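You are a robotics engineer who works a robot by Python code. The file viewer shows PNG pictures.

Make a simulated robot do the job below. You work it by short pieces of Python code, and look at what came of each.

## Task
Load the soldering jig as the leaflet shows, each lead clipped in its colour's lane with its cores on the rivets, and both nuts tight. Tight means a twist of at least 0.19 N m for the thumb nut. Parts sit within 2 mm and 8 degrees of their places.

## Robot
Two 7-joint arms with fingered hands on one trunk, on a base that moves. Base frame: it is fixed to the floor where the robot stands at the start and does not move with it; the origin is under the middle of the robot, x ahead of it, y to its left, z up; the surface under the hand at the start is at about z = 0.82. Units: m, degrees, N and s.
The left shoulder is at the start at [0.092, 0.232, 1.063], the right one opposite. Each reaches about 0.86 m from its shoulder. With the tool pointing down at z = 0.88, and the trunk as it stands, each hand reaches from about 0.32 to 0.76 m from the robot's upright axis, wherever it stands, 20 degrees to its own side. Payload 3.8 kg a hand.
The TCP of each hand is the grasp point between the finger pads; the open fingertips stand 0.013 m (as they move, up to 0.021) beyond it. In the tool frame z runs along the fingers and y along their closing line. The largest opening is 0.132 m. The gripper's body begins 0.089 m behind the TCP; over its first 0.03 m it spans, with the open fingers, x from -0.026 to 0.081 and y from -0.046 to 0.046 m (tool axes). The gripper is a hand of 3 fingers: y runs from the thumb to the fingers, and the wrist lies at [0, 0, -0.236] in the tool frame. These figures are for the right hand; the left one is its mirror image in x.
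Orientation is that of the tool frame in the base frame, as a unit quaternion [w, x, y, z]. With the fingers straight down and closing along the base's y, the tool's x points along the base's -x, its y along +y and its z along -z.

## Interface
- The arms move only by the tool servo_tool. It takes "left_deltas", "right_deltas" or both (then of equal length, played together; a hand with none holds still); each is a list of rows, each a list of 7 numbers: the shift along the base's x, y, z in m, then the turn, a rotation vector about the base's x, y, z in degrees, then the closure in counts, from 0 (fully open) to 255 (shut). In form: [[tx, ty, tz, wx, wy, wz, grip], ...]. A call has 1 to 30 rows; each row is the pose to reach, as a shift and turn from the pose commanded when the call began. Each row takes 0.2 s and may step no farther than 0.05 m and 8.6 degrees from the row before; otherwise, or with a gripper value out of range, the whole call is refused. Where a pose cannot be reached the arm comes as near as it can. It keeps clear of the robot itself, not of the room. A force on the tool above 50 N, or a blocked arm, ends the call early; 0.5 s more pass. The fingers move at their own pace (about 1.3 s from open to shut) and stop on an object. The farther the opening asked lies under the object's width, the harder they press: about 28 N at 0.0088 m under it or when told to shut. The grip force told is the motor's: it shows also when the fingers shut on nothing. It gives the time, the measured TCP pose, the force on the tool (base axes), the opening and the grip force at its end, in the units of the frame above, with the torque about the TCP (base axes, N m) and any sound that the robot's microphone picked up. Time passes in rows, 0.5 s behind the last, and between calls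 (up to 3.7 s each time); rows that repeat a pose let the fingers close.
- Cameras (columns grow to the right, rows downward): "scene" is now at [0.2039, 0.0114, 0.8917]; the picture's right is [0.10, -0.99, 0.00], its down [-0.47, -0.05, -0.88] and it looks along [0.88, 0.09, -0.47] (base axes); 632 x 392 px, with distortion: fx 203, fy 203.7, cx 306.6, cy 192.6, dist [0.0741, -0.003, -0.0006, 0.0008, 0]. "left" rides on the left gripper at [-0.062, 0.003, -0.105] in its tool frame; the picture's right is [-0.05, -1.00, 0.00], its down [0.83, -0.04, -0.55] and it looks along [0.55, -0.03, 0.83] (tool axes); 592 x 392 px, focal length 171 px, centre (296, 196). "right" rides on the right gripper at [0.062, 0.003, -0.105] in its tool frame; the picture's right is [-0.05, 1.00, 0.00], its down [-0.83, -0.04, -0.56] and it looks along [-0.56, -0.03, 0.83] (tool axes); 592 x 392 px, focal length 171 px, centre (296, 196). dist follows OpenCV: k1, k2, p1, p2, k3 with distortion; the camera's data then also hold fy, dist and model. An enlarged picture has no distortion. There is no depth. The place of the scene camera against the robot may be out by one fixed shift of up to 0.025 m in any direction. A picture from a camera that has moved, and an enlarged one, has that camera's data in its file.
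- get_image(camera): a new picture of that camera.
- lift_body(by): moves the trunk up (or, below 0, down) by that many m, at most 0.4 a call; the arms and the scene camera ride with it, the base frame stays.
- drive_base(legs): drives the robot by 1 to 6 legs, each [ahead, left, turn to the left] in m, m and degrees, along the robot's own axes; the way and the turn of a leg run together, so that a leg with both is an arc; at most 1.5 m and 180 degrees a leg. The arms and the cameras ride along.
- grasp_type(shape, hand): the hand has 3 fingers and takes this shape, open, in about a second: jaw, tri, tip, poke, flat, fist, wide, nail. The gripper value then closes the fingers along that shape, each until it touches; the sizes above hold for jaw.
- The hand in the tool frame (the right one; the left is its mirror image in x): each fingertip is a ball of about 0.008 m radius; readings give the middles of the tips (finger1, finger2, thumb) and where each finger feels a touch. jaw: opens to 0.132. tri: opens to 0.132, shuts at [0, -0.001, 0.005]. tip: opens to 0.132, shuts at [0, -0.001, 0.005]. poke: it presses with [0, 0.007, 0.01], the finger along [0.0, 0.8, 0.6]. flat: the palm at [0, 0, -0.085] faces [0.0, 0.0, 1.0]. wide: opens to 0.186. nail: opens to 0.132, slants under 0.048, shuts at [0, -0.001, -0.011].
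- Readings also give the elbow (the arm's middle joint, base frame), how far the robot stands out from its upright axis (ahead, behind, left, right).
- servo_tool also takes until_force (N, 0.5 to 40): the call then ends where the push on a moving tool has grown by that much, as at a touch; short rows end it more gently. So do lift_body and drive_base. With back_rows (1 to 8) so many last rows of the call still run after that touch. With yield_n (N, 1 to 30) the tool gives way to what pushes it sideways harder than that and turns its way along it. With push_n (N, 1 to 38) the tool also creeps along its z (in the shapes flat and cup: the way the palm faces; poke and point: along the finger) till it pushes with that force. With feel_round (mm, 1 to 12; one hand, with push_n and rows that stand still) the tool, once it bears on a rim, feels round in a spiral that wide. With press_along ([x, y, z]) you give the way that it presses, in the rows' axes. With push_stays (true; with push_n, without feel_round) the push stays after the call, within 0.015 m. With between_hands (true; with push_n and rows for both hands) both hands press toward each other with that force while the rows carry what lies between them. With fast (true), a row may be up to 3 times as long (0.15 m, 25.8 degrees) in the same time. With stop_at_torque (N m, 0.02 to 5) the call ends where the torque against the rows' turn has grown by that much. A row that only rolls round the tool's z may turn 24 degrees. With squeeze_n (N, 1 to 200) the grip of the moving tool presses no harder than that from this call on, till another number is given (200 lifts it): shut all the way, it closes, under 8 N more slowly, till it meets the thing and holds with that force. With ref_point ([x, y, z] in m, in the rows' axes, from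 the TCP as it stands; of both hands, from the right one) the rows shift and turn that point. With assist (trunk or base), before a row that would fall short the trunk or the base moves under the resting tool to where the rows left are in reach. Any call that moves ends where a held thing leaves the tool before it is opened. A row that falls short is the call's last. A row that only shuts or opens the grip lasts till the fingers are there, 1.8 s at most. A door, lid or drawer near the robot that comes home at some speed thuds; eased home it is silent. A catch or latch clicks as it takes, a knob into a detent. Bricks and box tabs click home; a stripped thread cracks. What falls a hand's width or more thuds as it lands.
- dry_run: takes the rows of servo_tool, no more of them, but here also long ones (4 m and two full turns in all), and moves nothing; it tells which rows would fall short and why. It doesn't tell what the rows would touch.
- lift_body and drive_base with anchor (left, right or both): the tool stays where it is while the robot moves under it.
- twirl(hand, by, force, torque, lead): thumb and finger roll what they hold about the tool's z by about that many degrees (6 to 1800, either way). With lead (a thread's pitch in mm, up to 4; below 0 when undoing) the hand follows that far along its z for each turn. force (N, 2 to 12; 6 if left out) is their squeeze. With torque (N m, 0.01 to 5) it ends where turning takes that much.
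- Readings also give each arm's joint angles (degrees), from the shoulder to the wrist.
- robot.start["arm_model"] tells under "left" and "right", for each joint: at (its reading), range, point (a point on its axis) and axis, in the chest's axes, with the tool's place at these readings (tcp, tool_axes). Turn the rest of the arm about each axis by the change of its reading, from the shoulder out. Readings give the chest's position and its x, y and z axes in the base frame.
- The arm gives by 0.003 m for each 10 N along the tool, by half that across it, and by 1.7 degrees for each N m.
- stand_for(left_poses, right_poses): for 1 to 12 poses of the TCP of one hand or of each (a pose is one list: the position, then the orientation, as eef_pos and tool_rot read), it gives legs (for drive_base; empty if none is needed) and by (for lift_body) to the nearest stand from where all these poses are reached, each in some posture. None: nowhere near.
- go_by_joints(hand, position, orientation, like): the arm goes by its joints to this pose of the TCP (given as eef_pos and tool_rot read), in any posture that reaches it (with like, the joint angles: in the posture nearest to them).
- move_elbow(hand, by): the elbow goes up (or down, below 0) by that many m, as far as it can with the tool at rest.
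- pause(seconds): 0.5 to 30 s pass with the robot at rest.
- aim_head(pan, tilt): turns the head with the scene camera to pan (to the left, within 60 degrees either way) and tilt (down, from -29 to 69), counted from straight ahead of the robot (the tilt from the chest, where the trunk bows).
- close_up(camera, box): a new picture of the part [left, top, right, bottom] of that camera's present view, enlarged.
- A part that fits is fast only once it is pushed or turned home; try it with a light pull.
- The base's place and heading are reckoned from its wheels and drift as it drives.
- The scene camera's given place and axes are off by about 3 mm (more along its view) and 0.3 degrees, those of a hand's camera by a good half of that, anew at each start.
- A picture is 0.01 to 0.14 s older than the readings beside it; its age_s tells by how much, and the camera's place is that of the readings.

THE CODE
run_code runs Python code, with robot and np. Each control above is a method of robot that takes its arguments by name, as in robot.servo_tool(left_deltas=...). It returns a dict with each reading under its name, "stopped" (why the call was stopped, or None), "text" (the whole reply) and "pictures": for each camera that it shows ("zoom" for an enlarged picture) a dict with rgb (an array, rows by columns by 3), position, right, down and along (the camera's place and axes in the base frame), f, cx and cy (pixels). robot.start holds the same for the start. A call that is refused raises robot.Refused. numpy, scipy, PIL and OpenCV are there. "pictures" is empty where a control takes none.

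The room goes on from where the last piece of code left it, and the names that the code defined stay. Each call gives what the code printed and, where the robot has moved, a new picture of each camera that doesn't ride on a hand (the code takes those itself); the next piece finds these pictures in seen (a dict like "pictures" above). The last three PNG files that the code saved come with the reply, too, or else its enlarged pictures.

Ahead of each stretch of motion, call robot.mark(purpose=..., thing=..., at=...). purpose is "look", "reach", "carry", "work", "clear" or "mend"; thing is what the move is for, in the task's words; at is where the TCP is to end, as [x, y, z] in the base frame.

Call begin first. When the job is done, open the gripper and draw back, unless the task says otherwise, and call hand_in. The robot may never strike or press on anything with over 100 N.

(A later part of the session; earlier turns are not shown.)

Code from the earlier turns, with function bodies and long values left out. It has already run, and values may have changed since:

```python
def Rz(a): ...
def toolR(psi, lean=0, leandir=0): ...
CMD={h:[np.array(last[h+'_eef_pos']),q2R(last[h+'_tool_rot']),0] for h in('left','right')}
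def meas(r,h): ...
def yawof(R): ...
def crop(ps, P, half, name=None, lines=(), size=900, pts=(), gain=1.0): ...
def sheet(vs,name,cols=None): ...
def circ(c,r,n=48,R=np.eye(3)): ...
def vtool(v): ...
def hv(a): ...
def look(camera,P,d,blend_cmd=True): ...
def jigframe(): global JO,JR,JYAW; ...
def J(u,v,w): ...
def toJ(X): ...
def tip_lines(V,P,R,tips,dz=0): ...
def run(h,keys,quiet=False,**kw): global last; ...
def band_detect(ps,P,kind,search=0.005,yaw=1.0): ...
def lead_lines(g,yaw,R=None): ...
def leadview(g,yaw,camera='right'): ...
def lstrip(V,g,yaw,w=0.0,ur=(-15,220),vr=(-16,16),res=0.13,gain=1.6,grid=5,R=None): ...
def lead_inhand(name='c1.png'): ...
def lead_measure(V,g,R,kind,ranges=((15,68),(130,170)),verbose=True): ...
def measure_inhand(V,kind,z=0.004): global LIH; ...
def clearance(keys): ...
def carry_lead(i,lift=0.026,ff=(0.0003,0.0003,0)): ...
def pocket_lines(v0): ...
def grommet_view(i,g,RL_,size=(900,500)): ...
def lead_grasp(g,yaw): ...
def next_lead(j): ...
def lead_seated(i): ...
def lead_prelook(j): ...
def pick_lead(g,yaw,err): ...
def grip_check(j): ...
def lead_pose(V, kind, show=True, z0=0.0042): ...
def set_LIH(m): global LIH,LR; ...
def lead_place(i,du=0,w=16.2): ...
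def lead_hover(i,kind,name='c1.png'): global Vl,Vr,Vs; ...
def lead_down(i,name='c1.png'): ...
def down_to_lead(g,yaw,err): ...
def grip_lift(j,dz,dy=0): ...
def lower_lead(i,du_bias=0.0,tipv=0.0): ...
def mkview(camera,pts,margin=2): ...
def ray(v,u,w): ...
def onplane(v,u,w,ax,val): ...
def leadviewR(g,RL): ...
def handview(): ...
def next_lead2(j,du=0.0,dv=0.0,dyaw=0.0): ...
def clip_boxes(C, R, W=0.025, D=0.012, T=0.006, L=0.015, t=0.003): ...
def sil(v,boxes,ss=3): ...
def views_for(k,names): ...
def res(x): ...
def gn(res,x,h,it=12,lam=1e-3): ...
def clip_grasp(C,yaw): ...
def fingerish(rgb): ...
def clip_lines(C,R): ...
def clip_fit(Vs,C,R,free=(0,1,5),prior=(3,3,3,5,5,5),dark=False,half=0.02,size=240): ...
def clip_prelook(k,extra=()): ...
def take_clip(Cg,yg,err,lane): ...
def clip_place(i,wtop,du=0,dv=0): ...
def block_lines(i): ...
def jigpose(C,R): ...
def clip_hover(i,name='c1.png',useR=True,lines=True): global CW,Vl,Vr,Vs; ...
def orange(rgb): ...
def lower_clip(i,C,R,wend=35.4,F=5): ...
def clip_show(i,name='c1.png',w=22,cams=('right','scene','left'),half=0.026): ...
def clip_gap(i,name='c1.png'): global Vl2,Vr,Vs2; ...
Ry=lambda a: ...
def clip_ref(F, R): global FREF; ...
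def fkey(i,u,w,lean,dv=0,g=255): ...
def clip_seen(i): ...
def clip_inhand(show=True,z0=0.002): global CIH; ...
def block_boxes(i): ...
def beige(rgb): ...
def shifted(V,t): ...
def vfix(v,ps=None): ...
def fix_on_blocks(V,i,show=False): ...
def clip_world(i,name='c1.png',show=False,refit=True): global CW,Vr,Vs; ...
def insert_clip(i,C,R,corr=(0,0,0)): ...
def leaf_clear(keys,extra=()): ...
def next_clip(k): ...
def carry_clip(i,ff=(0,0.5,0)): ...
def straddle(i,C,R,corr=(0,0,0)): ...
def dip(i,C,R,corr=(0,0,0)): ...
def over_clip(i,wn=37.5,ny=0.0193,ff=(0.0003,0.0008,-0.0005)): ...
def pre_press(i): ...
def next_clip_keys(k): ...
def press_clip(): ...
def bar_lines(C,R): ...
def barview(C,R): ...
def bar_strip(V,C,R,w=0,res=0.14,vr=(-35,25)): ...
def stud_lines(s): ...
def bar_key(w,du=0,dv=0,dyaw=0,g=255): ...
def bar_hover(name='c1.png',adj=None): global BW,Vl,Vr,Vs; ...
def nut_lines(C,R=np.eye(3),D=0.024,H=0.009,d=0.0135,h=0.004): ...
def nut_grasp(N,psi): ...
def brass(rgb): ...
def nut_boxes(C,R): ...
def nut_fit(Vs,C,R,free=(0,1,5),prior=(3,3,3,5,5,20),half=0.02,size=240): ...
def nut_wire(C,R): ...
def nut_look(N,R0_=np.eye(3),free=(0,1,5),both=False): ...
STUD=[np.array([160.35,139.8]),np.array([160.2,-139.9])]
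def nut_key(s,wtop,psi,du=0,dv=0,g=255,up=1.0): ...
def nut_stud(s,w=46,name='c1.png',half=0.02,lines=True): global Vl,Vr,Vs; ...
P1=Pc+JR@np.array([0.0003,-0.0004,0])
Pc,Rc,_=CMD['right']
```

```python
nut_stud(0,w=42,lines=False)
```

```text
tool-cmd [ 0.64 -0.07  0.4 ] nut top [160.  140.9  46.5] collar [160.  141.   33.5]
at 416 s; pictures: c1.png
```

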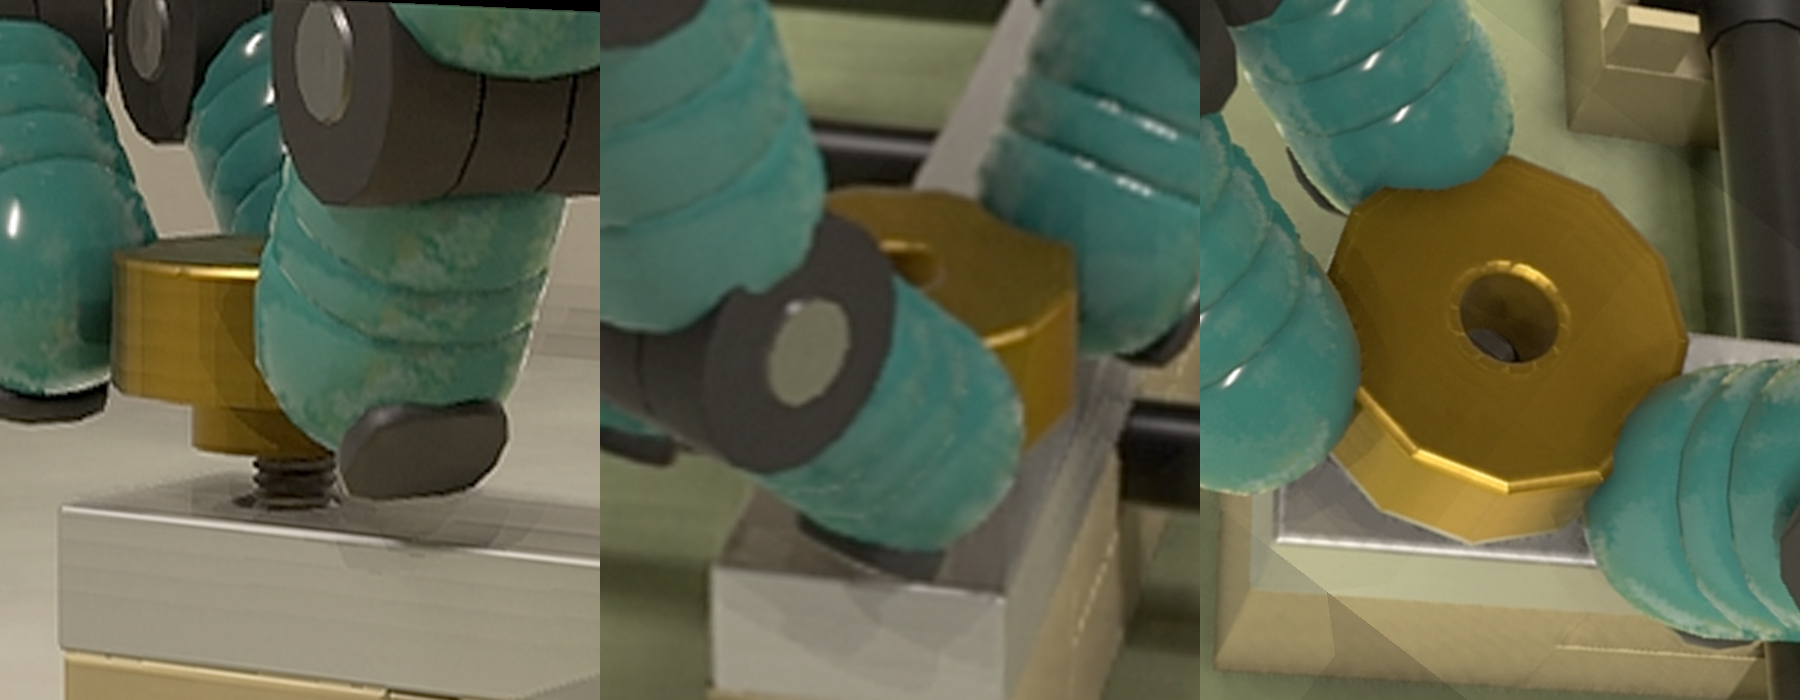

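```python
def nut_axis(ztop=0.0016,show=True):
    Pc,Rc,_=CMD['right']; V=look('right',Pc,0.03); P_,R_=vtool(V); Rz_=R_@np.diag([1.,-1,-1])
    im,out=lstrip(V,P_+R_@[0,0,ztop],0,0,(-18,18),(-18,18),0.045,gain=1.3,grid=5,R=Rz_)
    if show: im.save('c1.png')
    return V,im
V,im=nut_axis(); print(im.size)
```

```text
(801, 801)
at 416 s; pictures: c1.png
```

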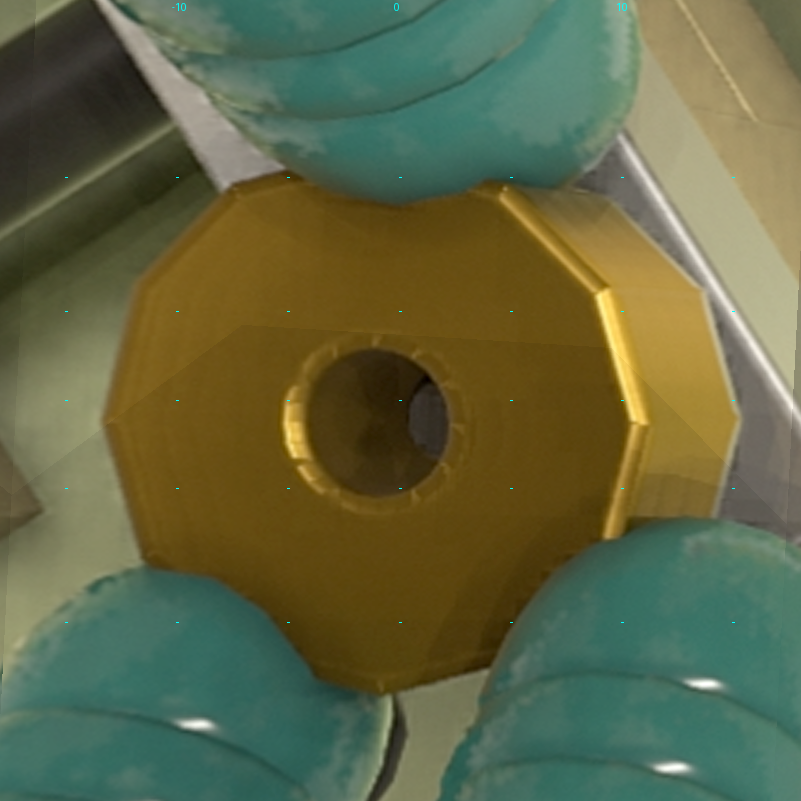

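```python
def turn_keys(A,deg,step,lead=0.001,g=255,start=None):
    Pc,Rc,_=start or CMD['right']; n=int(np.ceil(abs(deg)/step-1e-9)); out=[]
    for k in range(1,n+1):
        a=deg*k/n; Q=Rz(-a); out.append((A+Q@(Pc-A)-[0,0,lead*a/360],Q@Rc,g))
    return out
Pc,Rc,_=CMD['right']; AX=Pc+Rc@[-0.0009,0.001,0.0016]; print(toJ(AX))
try: r=run('right',turn_keys(AX,260,23.8,lead=0.0006),stop_at_torque=0.12)
except robot.Refused as e: print('refused',e)
```

```text
[159.5 140.7  46.3]
t 418.5 stop: None | pos [0.398  0.2443 0.8805] err mm [ 1.6 -1.   0.9] rot err [-0.  -0.3 -0. ] F [-0.1, -0.8, 1.7] M [-0.02, -0.01, 0.01] w 0.0168 gf 10.5
   tips [[0.0116, 0.0131, 0.0053], [-0.0119, 0.0145, 0.005], [-0.0002, -0.0165, 0.0043]] q [122.7, 26.4, -68.2, 62.2, -87.8, 97.4, 103.3]
   > right_touch: [[0.0072, 0.0088, 0.0046], [-0.0086, 0.0098, 0.0043], [-0.001, -0.011, 0.0041]]
   > right joints allow a turn about the tool's z of: [70.0, -270.0]
at 418 s; pictures: scene
```

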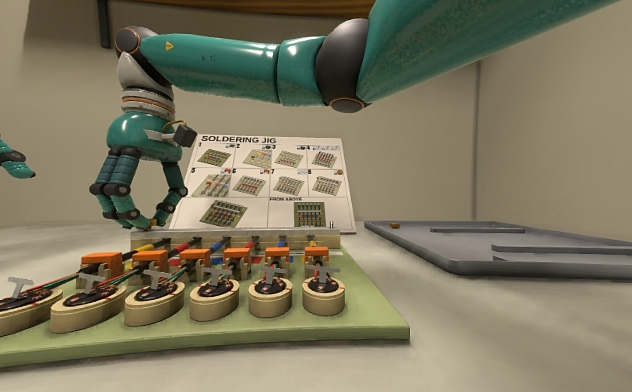

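```python
nut_stud(0,w=42,lines=False)
```

```text
tool-cmd [ 0.46 -0.22  0.78] nut top [159.7 140.2  46.5] collar [159.7 140.2  33.5]
at 418 s; pictures: c1.png
```

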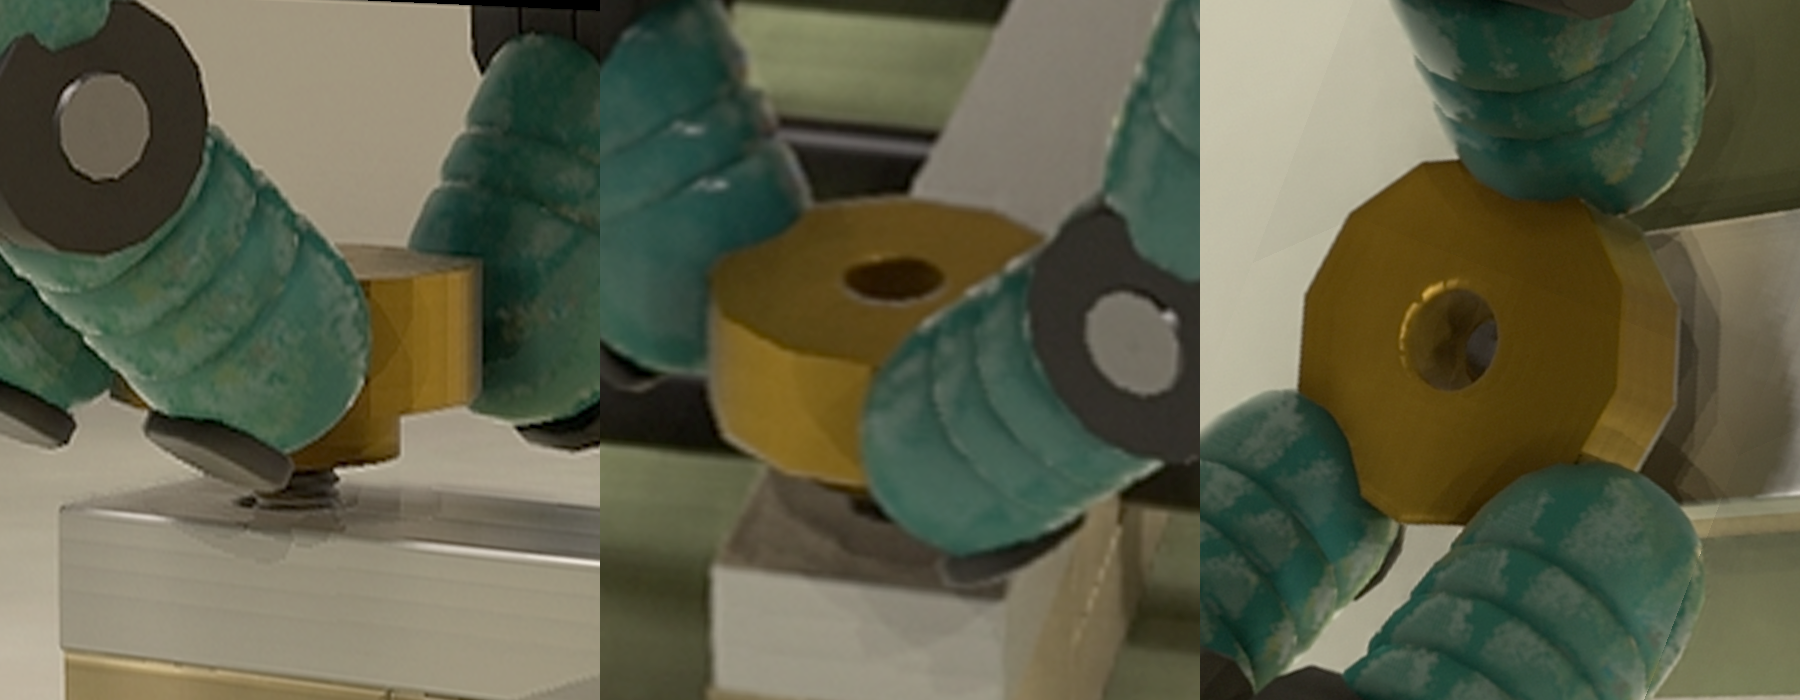

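```python
Pc,Rc,_=CMD['right']; psi=yawof(Rc); P1=np.array([AX[0]+0.0002,AX[1],J(0,0,48.7)[2]])
run('right',[(Pc+[0,0,0.0007],Rc,209),(P1,toolR(psi),209)])
r=robot.twirl(hand='right',by=720,force=6,torque=0.06,lead=1.0); last=r; print(r['text'])
```

```text
t 419.8 stop: None | pos [0.3975 0.2471 0.8814] err mm [1.6 0.6 0.5] rot err [0.2 0.1 0.2] F [-0.1, 0.0, 0.1] M [0.03, -0.02, -0.01] w 0.0251 gf 0.0
   tips [[0.0122, 0.0195, 0.0052], [-0.0114, 0.0184, 0.0049], [-0.0006, -0.0209, 0.0046]] q [123.5, 25.7, -69.2, 62.5, -88.8, 97.7, 104.1]
   > right joints allow a turn about the tool's z of: [60.0, -270.0]
time_s: 467.4
left_eef_pos: [0.3295, 0.4091, 0.9515]
left_tool_rot: [-0.152, -0.69, 0.691, -0.152]
left_force: [0.3, 0.0, -1.1]
left_mean force: [-0.08, -0.07, -0.02]
left_moment: [0.01, -0.03, -0.01]
left_grip_width: 0.132
left_grasp_force: 0.1
left_shape: jaw
left_fingertips: [[-0.0124, 0.0743, 0.0043], [0.012, 0.0729, 0.0045], [-0.0007, -0.0751, 0.0043]]
left_joint angles: [121.9, 74.6, -78.2, 76.4, -53.9, 92.5, 11.8]
left_elbow: [0.0339, 0.5291, 1.1221]
right_eef_pos: [0.3979, 0.2467, 0.8778]
right_tool_rot: [0.002, -0.569, 0.822, -0.002]
right_force: [0.0, 1.1, -0.5]
right_mean force: [-0.03, -0.06, -0.02]
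right_moment: [-0.04, -0.01, 0.01]
right_grip_width: 0.0252
right_grasp_force: 0.1
right_shape: tip
right_fingertips: [[0.012, 0.0197, 0.0066], [-0.0119, 0.0204, 0.0055], [-0.0006, -0.0209, 0.0046]]
right_joint angles: [124.2, 26.1, -71.4, 62.9, -87.5, 96.3, 105.1]
right_elbow: [0.337, -0.0432, 1.0783]
trunk travel left (down, up): [-0.34, 0.141]
robot x, y, heading: [-0.1218, -0.0022, 20.0]
stands out: [0.653, 0.28, 0.515, 0.3]
chest position: [-0.0747, 0.0143, 1.0389]
chest axes: [[0.8138, 0.2999, -0.4977], [-0.3458, 0.9383, 0.0], [0.467, 0.1721, 0.8673]]
head pan, tilt: [-21.9, 0.1]
fingers rolled: 720.0
strokes: 5
at 467 s; pictures: scene
```

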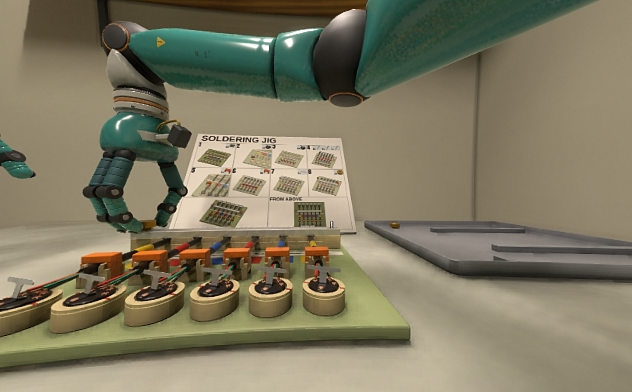

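```python
print(np.round((meas(r,'right')[0]-P1)*1e3,2)); CMD['right']=[P1-[0,0,0.002],toolR(psi),209]
nut_stud(0,w=42,lines=False)
```

```text
[ 1.96  0.15 -3.11]
tool-cmd [ 0.68  0.1  -0.1 ] nut top [159.5 141.8  44.8] collar [160.1 141.4  31.8]
at 467 s; pictures: c1.png
```

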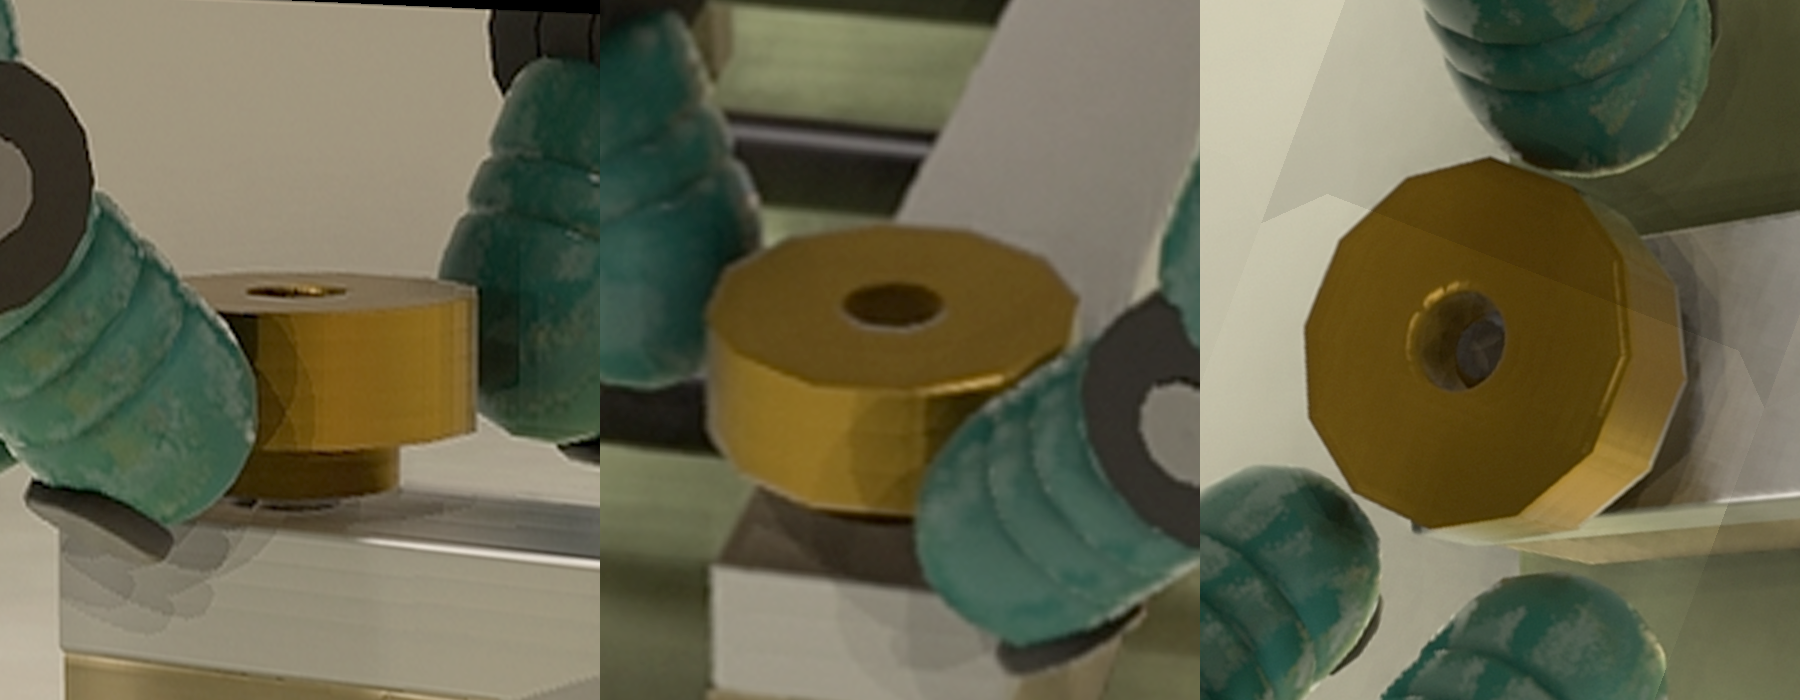

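```python
def nut_rel(s,wtop,name='c1.png'):
    # nut top in the tool frame: across from the hand camera, its height from the scene camera against the fingertips
    V=look('right',J(*STUD[s],wtop-4),0.035); P_,R_=vtool(V); Vs2=look('scene',J(*STUD[s],wtop),0.04)
    N=J(*STUD[s],wtop); C,R=nut_fit([V],N,np.eye(3),free=(0,1,5)); print('tool-cmd',np.round((P_-CMD['right'][0])*1e3,2),'nut',toJ(C),'in tool',np.round((C-P_)@R_*1e3,2)); L=nut_wire(C,R)
    sheet([crop(vfix(V),C-[0,0,0.003],0.03,lines=L,size=(700,650),gain=1.3),crop(vfix(Vs2),C-[0,0,0.003],0.04,lines=L+tip_lines(Vs2,P_,R_,last['right_fingertips']),size=(1100,650),gain=1.3)],name)
    return C,P_,R_
C,P_,R_=nut_rel(0,44.8)
```

```text
fit {'x': 0.28, 'y': 1.41, 'rz': -9.65} rms 0.408
tool-cmd [ 0.68  0.1  -0.1 ] nut [160.7 141.2  44.8] in tool [-0.52 -0.06  1.8 ]
at 467 s; pictures: c1.png
```

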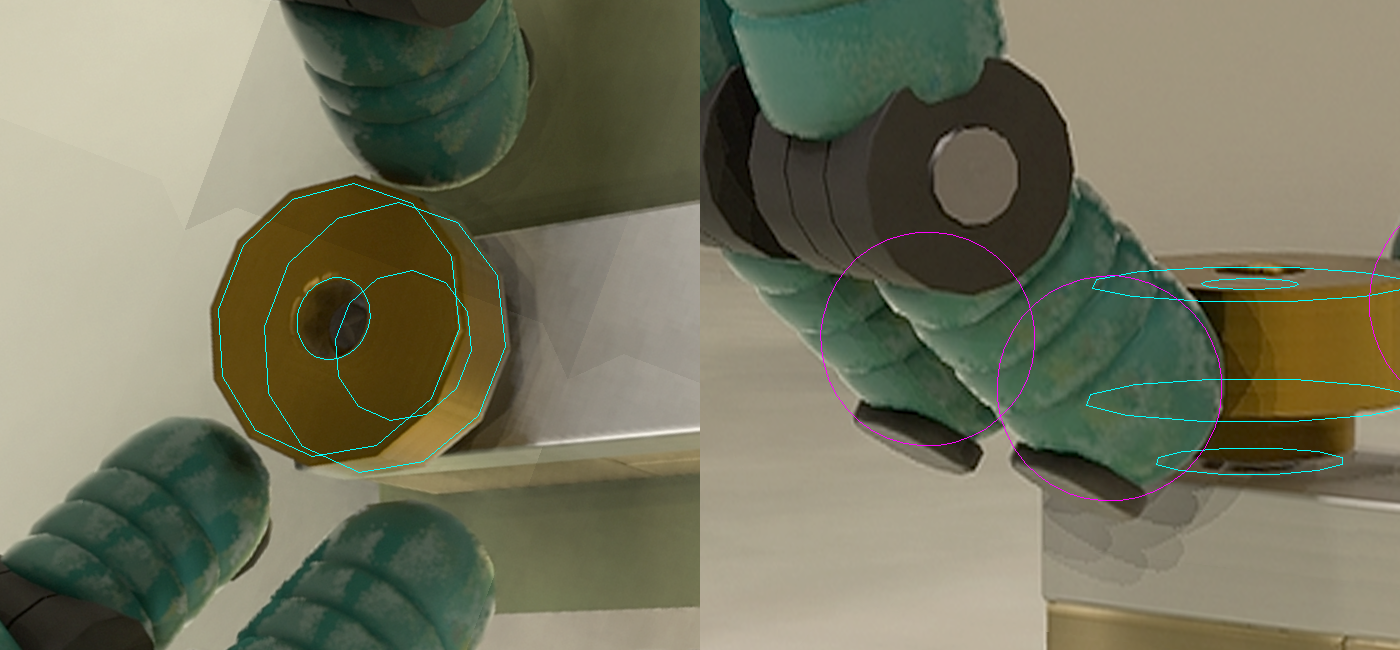

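```python
def turn_pose(A,psi,g=255,zt=0.0023):
    R=toolR(psi,2.4,psi-90); return (A-R@[0,0.0007,zt],R,g)
def wind_back(A,deg,g=207):
    Pc,Rc,_=CMD['right']; k0=turn_pose(A,yawof(Rc),g); return [k0]+turn_keys(A,-deg,23.6,lead=0,g=g,start=k0)
Pc,Rc,_=CMD['right']; AX=Pc+Rc@[-0.0003,0.0,0.0009]
keys=wind_back(AX,262); keys+=[(keys[-1][0],keys[-1][1],255)]
r=run('right',keys,squeeze_n=9)
r=run('right',turn_keys(AX,325,23.6),stop_at_torque=0.08); print(r['right_moment'])
```

```text
t 471.5 stop: None | pos [0.3962 0.2465 0.8796] err mm [ 0.5  0.4 -0.7] rot err [-0.2 -0.1 -0.7] F [-1.9, -1.6, -0.7] M [-0.02, 0.0, 0.0] w 0.015 gf 9.2
   tips [[0.0123, 0.0156, 0.0052], [-0.0121, 0.0145, 0.0045], [-0.0008, -0.0175, 0.0037]] q [122.9, 27.7, -69.5, 66.6, -89.3, 95.5, -155.2]
   > right_touch: [[0.0081, 0.0099, 0.0045], [-0.0066, 0.0094, 0.0051], [0.0007, -0.0116, 0.0054]]
   > right joints allow a turn about the tool's z of: [320.0, -10.0]
t 475.0 stop: None | pos [0.3976 0.2459 0.8774] err mm [ 1.5 -0.1 -2. ] rot err [-0.4 -0.  -0.8] F [-0.1, -1.9, 0.2] M [-0.02, 0.03, 0.04] w 0.0159 gf 6.2
   tips [[0.0122, 0.0146, 0.0055], [-0.0121, 0.0145, 0.0045], [-0.0008, -0.0175, 0.0037]] q [124.4, 28.0, -72.5, 65.1, -85.6, 93.8, 168.7]
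   > right_touch: [[0.0082, 0.0108, 0.0047], [-0.0084, 0.0097, 0.0048], [-0.0005, -0.0117, 0.0046]]
   > right joints allow a turn about the tool's z of: [0.0, -340.0]
[-0.02, 0.03, 0.04]
at 475 s; pictures: scene
```

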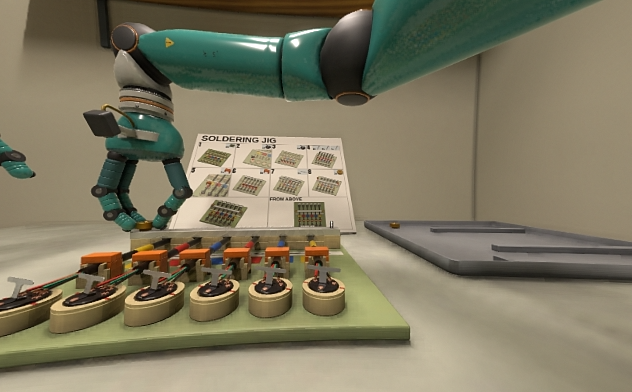

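```python
nut_stud(0,w=40,lines=False)
```

```text
tool-cmd [ 0.1  -0.32 -0.28] nut top [160.5 141.1  45.1] collar [160.4 141.   32.1]
at 475 s; pictures: c1.png
```

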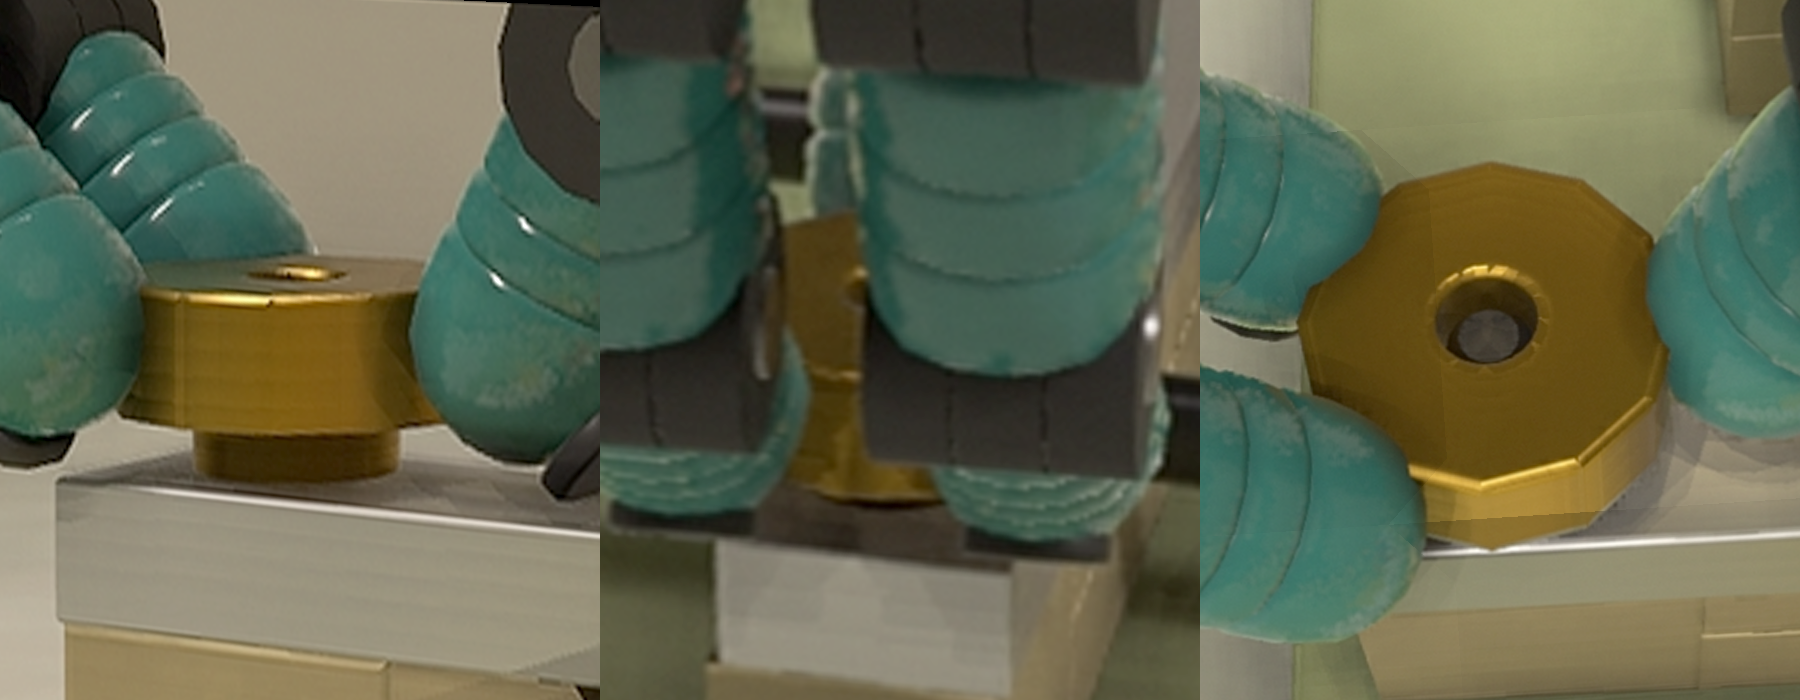

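```python
AX=AX+[0,-0.0003,-0.0009]
keys=wind_back(AX,165); keys+=[(keys[-1][0],keys[-1][1],255)]
r=run('right',keys,squeeze_n=22)
r=run('right',turn_keys(AX,120,6,lead=0.0),stop_at_torque=0.1); print(r['right_moment'],r['right_grasp_force'])
```

```text
t 478.7 stop: None | pos [0.3985 0.2471 0.8775] err mm [ 2.3 -0.2 -1.9] rot err [ 0.5  0.1 -0.7] F [1.0, 1.2, 0.7] M [-0.03, 0.03, 0.01] w 0.0166 gf 15.3
   tips [[0.0122, 0.0146, 0.0055], [-0.0108, 0.0152, 0.0051], [-0.0008, -0.017, 0.0043]] q [124.7, 23.9, -71.2, 58.8, -87.5, 98.5, 1.2]
   > right_touch: [[0.0076, 0.0105, 0.0049], [-0.008, 0.0107, 0.0038], [0.0004, -0.0115, 0.004]]
   > right joints allow a turn about the tool's z of: [170.0, -170.0]
t 483.3 stop: None | pos [0.3965 0.244  0.8778] err mm [-0.2 -2.  -1.6] rot err [-0.4  0.1 -0.8] F [-2.3, -5.0, 0.5] M [0.02, -0.01, 0.04] w 0.0176 gf 22.6
   tips [[0.0121, 0.012, 0.004], [-0.0125, 0.0154, 0.0042], [0.0, -0.016, 0.0023]] q [124.1, 27.0, -71.8, 62.5, -85.0, 95.3, 122.1]
   > right_touch: [[0.0083, 0.0088, 0.0039], [-0.0089, 0.0107, 0.0038], [-0.0009, -0.0116, 0.0029]]
   > right joints allow a turn about the tool's z of: [50.0, -290.0]
[0.02, -0.01, 0.04] 22.6
at 483 s; pictures: scene
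```

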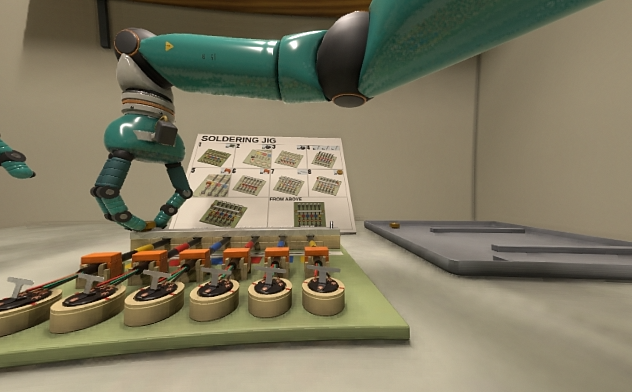

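```python
import inspect
print(CMD['right'],AX)
nut_stud(0,w=40,lines=False)
```

```text
[array([0.39666921, 0.24604055, 0.87938069]), array([[-6.15529226e-01, -7.87422750e-01, -3.30027915e-02],
       [-7.88114060e-01,  6.14989302e-01,  2.57756887e-02],
       [ 4.34761344e-18,  4.18756537e-02, -9.99122830e-01]]), 255] [0.39604211 0.24653033 0.87711202]
tool-cmd [ 0.22 -0.39 -0.36] nut top [160.1 141.   45. ] collar [160.  140.8  32. ]
at 483 s; pictures: c1.png
```

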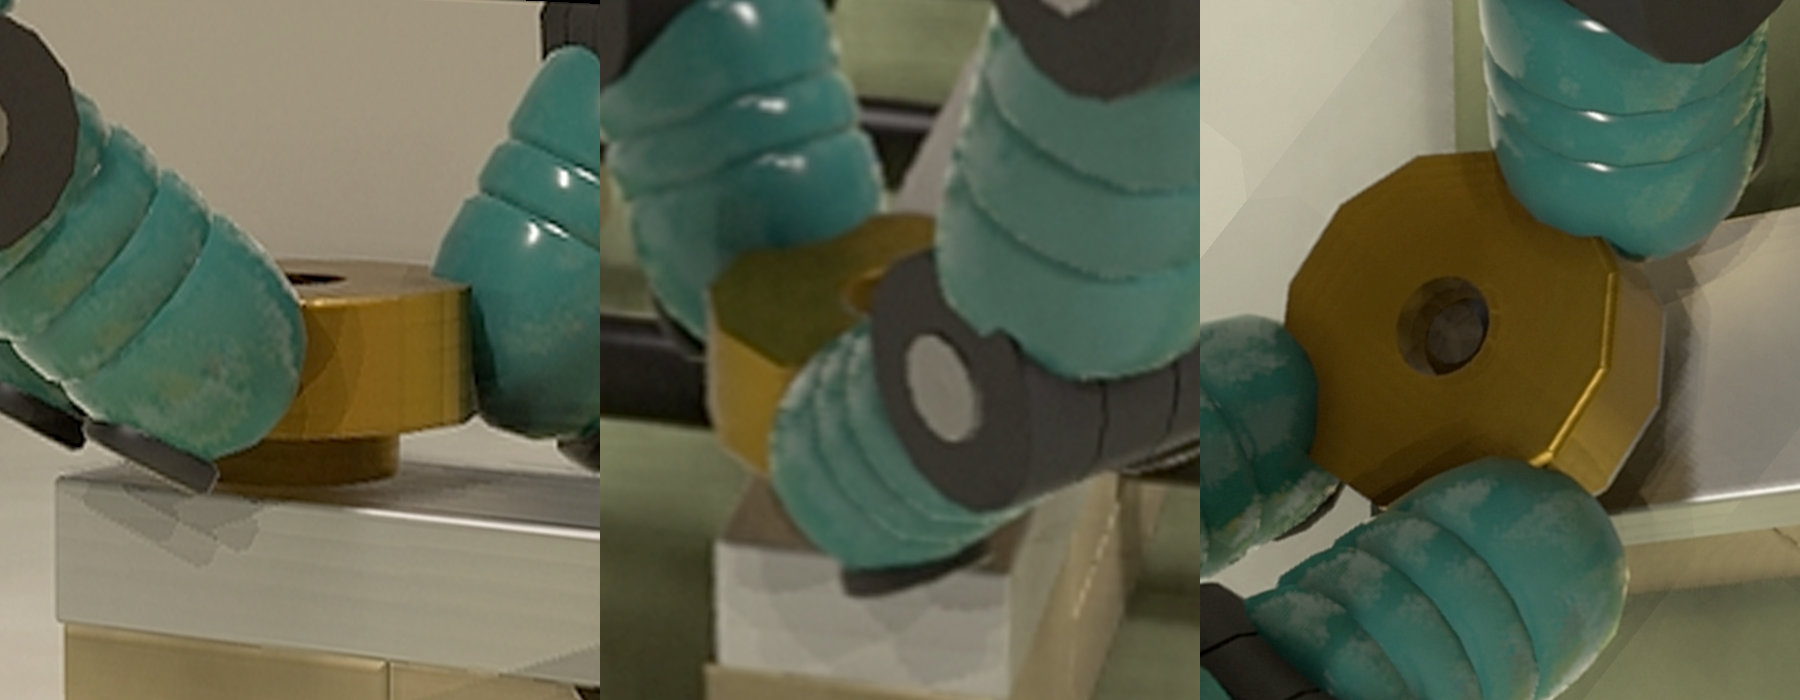

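```python
X=J(*STUD[0],36); Vs=look('scene',X,0.025)
L=[(circ(J(*STUD[0],30.7),0.007),(255,255,0)),(circ(J(*STUD[0],34.7),0.0122),(255,0,0)),(circ(J(*STUD[0],43.7),0.0122),(255,0,0))]
sheet([crop(vfix(Vs),X,0.02,size=(900,900),gain=1.4),crop(vfix(Vs),X,0.02,lines=L,size=(900,900),gain=1.4)],'c1.png')
print(last['text'])
print(toJ(AX))
```

```text
time_s: 483.3
left_eef_pos: [0.3294, 0.4089, 0.9517]
left_tool_rot: [-0.152, -0.69, 0.691, -0.152]
left_force: [0.1, -0.3, -0.7]
left_moment: [0.01, 0.0, -0.05]
left_grip_width: 0.132
left_grasp_force: 0.1
left_shape: jaw
left_fingertips: [[-0.0124, 0.0743, 0.0043], [0.012, 0.0729, 0.0045], [-0.0007, -0.0751, 0.0043]]
left_joint angles: [121.9, 74.6, -78.2, 76.4, -53.9, 92.5, 11.8]
left_elbow: [0.0339, 0.5291, 1.1221]
right_eef_pos: [0.3965, 0.244, 0.8778]
right_tool_rot: [-0.011, -0.432, 0.902, 0.016]
right_force: [-2.3, -5.0, 0.5]
right_moment: [0.02, -0.01, 0.04]
right_grip_width: 0.0176
right_grasp_force: 22.6
right_shape: tip
right_fingertips: [[0.0121, 0.012, 0.004], [-0.0125, 0.0154, 0.0042], [0.0, -0.016, 0.0023]]
right_touch: [[0.0083, 0.0088, 0.0039], [-0.0089, 0.0107, 0.0038], [-0.0009, -0.0116, 0.0029]]
right_joint angles: [124.1, 27.0, -71.8, 62.5, -85.0, 95.3, 122.1]
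right_elbow: [0.3414, -0.0481, 1.0786]
right joints allow a turn about the tool's z of: [50.0, -290.0]
trunk travel left (down, up): [-0.34, 0.141]
robot x, y, heading: [-0.1218, -0.0022, 20.0]
stands out: [0.653, 0.28, 0.515, 0.3]
chest position: [-0.0748, 0.014, 1.0389]
chest axes: [[0.8139, 0.3001, -0.4976], [-0.3458, 0.9383, 0.0002], [0.4669, 0.1719, 0.8674]]
head pan, tilt: [-21.9, 0.1]
[159.8 140.7  44.9]
at 483 s; pictures: c1.png
```

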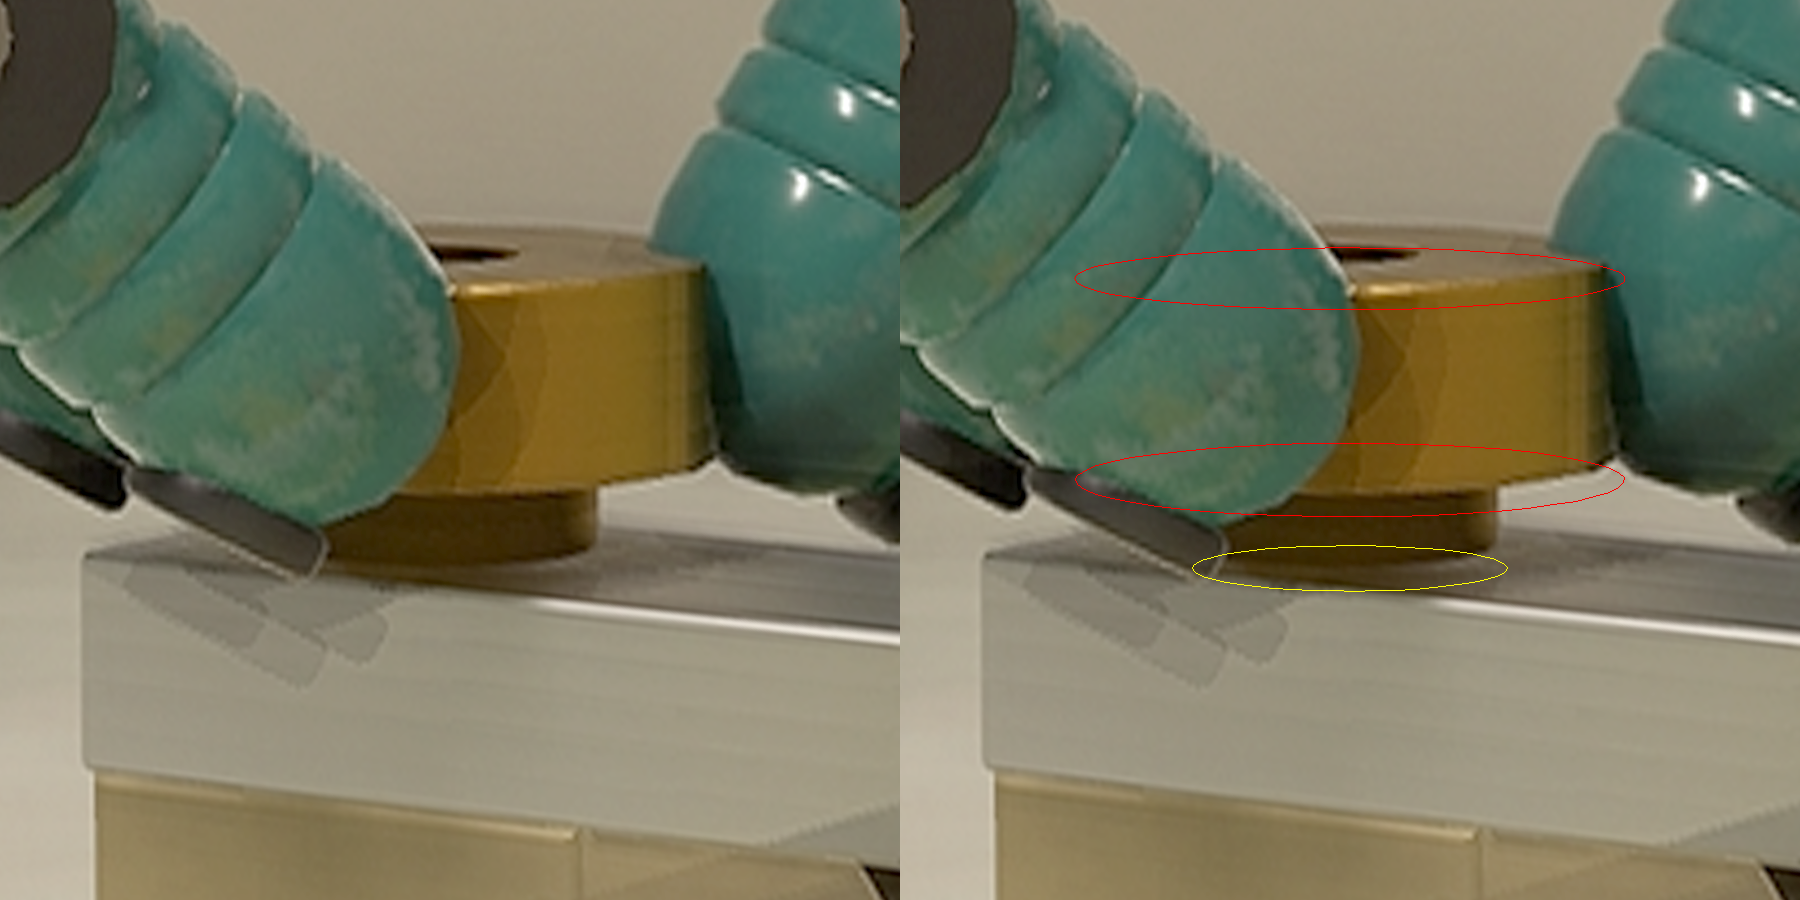

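```python
AX=AX+np.array([-0.0002,-0.0004,-0.0002])
robot.mark(purpose='work',thing='left thumb nut',at=[float(x) for x in AX+[0,0,0.0023]])
keys=wind_back(AX,212); keys+=[(keys[-1][0],keys[-1][1],255)]
r=run('right',keys,squeeze_n=22)
print(r['right_moment'],r['right_force'],r['right_fingertips'],r['right_joint angles'])
```

```text
t 487.4 stop: None | pos [0.3981 0.2464 0.878 ] err mm [ 3.   0.2 -1.2] rot err [-0.   0.5 -0.4] F [1.1, -0.3, -0.6] M [-0.03, 0.02, 0.04] w 0.018 gf 7.5
   tips [[0.0115, 0.0154, 0.0049], [-0.0125, 0.0131, 0.0054], [0.0003, -0.0218, 0.0038]] q [124.0, 26.2, -70.9, 64.6, -89.4, 96.6, -87.9]
   > right_touch: [-, [-0.0073, 0.0083, 0.0061], -]
   > right joints allow a turn about the tool's z of: [260.0, -80.0]
[-0.03, 0.02, 0.04] [1.1, -0.3, -0.6] [[0.0115, 0.0154, 0.0049], [-0.0125, 0.0131, 0.0054], [0.0003, -0.0218, 0.0038]] [124.0, 26.2, -70.9, 64.6, -89.4, 96.6, -87.9]
at 487 s; pictures: scene
```

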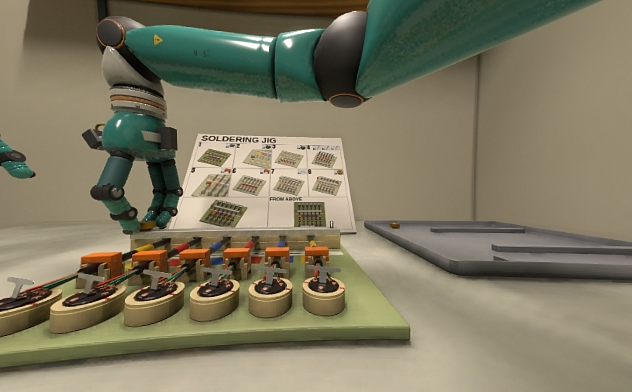

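```python
nut_stud(0,w=40,lines=False)
r=robot.get_image(camera='right'); print(r.keys()); print(r['text'][:1500])
```

```text
tool-cmd [ 1.24 -0.57  0.15] nut top [161.2 139.   45.4] collar [161.2 139.1  32.4]
dict_keys(['stopped', 'text', 'taken', 'pictures'])
taken
at 488 s; pictures: c1.png
```

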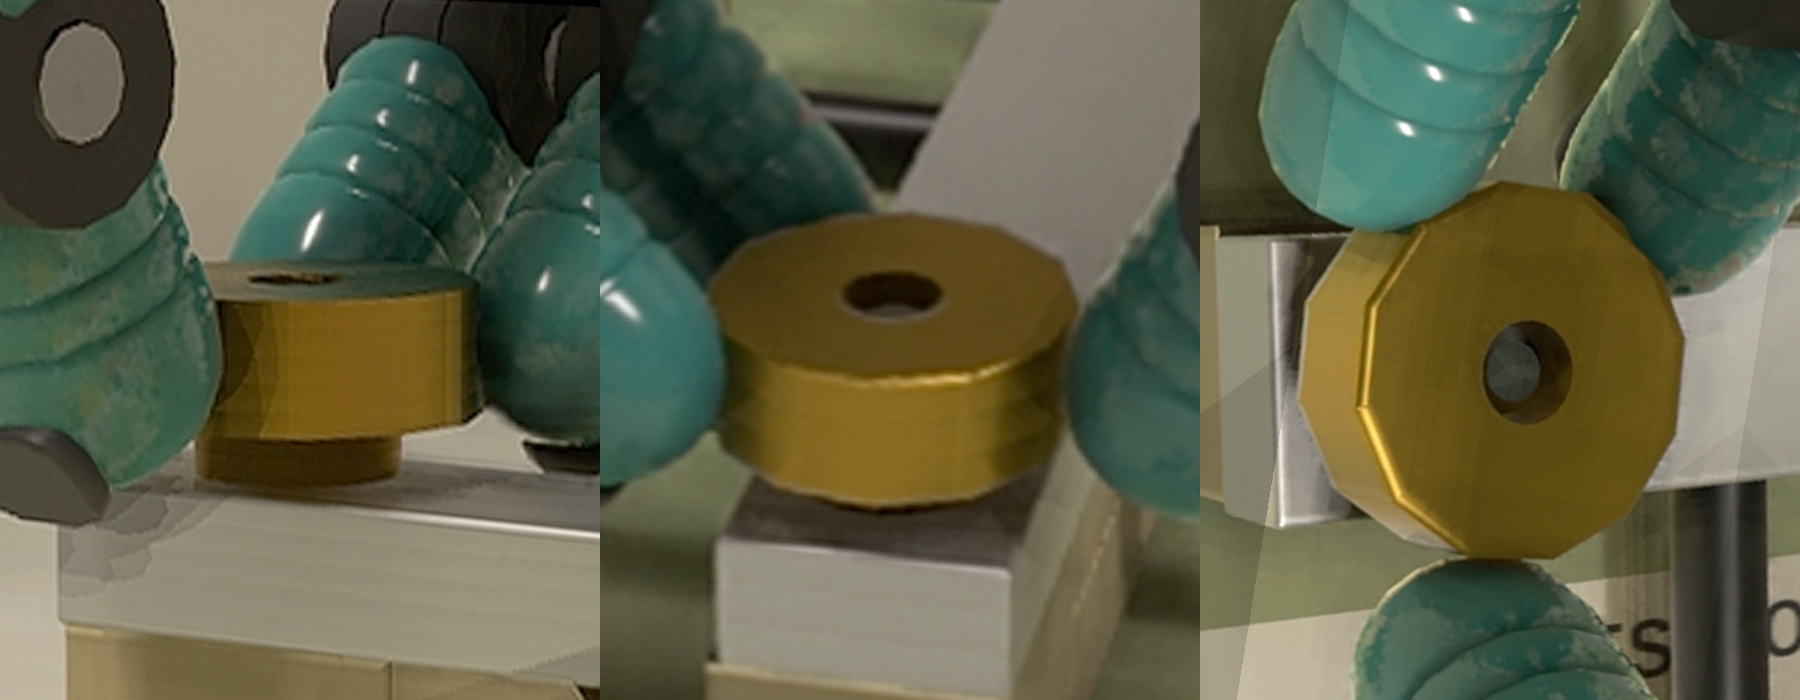

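```python
r=run('right',turn_keys(AX,240,8,lead=0),stop_at_torque=0.1)
print(r['text'])
```

```text
t 490.2 stop: stopped in row 9 (right hand): the torque grew by the amount asked; the commanded pose is now the measured one | pos [0.396  0.2461 0.8769] err mm [0. 0. 0.] rot err [0. 0. 0.] F [0.1, -2.0, -0.6] M [0.03, -0.01, 0.07] w 0.017 gf 21.7
   tips [[0.0116, 0.0129, 0.0046], [-0.0117, 0.0111, 0.0053], [-0.0002, -0.0193, 0.0028]] q [124.7, 24.4, -71.6, 60.7, -88.2, 98.3, -27.5]
   > right_touch: [[0.0092, 0.0091, 0.005], [-0.0078, 0.0066, 0.0048], [0.0027, -0.0131, 0.0033]]
   > right joints allow a turn about the tool's z of: [200.0, -140.0]
   > stopped in row 9 (right hand): the torque grew by the amount asked; the commanded pose is now the measured one
time_s: 490.2
left_eef_pos: [0.3295, 0.4091, 0.9516]
left_tool_rot: [-0.152, -0.69, 0.691, -0.152]
left_force: [0.6, -0.7, 0.1]
left_moment: [0.01, -0.06, -0.03]
left_grip_width: 0.132
left_grasp_force: 0.0
left_shape: jaw
left_fingertips: [[-0.0124, 0.0743, 0.0043], [0.012, 0.0729, 0.0045], [-0.0007, -0.0751, 0.0043]]
left_joint angles: [121.9, 74.6, -78.2, 76.4, -53.9, 92.5, 11.8]
left_elbow: [0.0339, 0.5291, 1.1221]
right_eef_pos: [0.396, 0.2461, 0.8769]
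right_tool_rot: [0.021, 0.982, 0.185, 0.002]
right_force: [0.1, -2.0, -0.6]
right_moment: [0.03, -0.01, 0.07]
right_grip_width: 0.017
right_grasp_force: 21.7
right_shape: tip
right_fingertips: [[0.0116, 0.0129, 0.0046], [-0.0117, 0.0111, 0.0053], [-0.0002, -0.0193, 0.0028]]
right_touch: [[0.0092, 0.0091, 0.005], [-0.0078, 0.0066, 0.0048], [0.0027, -0.0131, 0.0033]]
right_joint angles: [124.7, 24.4, -71.6, 60.7, -88.2, 98.3, -27.5]
right_elbow: [0.3344, -0.0357, 1.0809]
right joints allow a turn about the tool's z of: [200.0, -140.0]
trunk travel left (down, up): [-0.34, 0.141]
robot x, y, heading: [-0.1218, -0.0022, 20.0]
stands out: [0.659, 0.28, 0.515, 0.302]
chest position: [-0.0748, 0.0142, 1.0389]
chest axes: [[0.8138, 0.3, -0.4976], [-0.3458, 0.9383, 0.0001], [0.467, 0.172, 0.8674]]
head pan, tilt: [-21.9, 0.1]
stopped in row 9 (right hand): the torque grew by the amount asked; the commanded pose is now the measured one
at 490 s; pictures: scene
```

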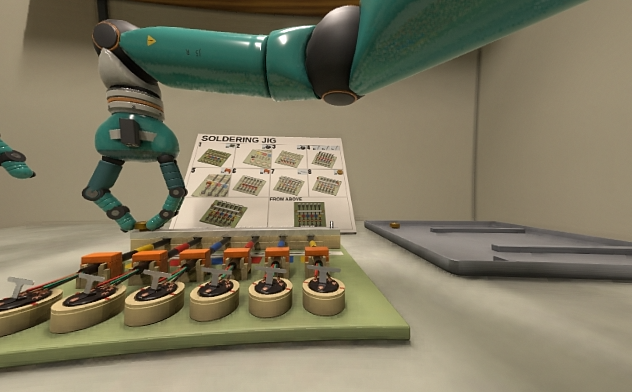

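```python
Pc,Rc,_=CMD['right']; A_=Pc+Rc@[0,0.0007,0.0023]; y0=yawof(Rc)
r=run('right',turn_keys(A_,75,2.5,lead=0),stop_at_torque=0.24)
print('turned',y0-yawof(CMD['right'][1]))
print([l for l in r['text'].split('\n') if 'right' in l or 'sound' in l or 'stop' in l])
```

```text
t 498.5 stop: None | pos [0.3979 0.2448 0.8768] err mm [ 1.  -1.  -0.1] rot err [-0.  -0.   0.2] F [2.2, -5.5, 0.5] M [-0.03, 0.02, 0.26] w 0.0171 gf 22.2
   tips [[0.0118, 0.0091, 0.0042], [-0.012, 0.0132, 0.0054], [0.0005, -0.0182, 0.0024]] q [124.4, 24.8, -71.5, 59.0, -85.9, 97.8, 45.5]
   > right_touch: [[0.0072, 0.0074, 0.0039], [-0.0096, 0.0098, 0.0055], [-0.0004, -0.0118, 0.004]]
   > right joints allow a turn about the tool's z of: [130.0, -210.0]
turned -285.0
['right_eef_pos: [0.3979, 0.2448, 0.8768]', 'right_tool_rot: [0.018, 0.893, -0.45, -0.011]', 'right_force: [2.2, -5.5, 0.5]', 'right_moment: [-0.03, 0.02, 0.26]', 'right_grip_width: 0.0171', 'right_grasp_force: 22.2', 'right_shape: tip', 'right_fingertips: [[0.0118, 0.0091, 0.0042], [-0.012, 0.0132, 0.0054], [0.0005, -0.0182, 0.0024]]', 'right_touch: [[0.0072, 0.0074, 0.0039], [-0.0096, 0.0098, 0.0055], [-0.0004, -0.0118, 0.004]]', 'right_joint angles: [124.4, 24.8, -71.5, 59.0, -85.9, 97.8, 45.5]', 'right_elbow: [0.3348, -0.0366, 1.0797]', "right joints allow a turn about the tool's z of: [130.0, -210.0]"]
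at 498 s; pictures: scene
```

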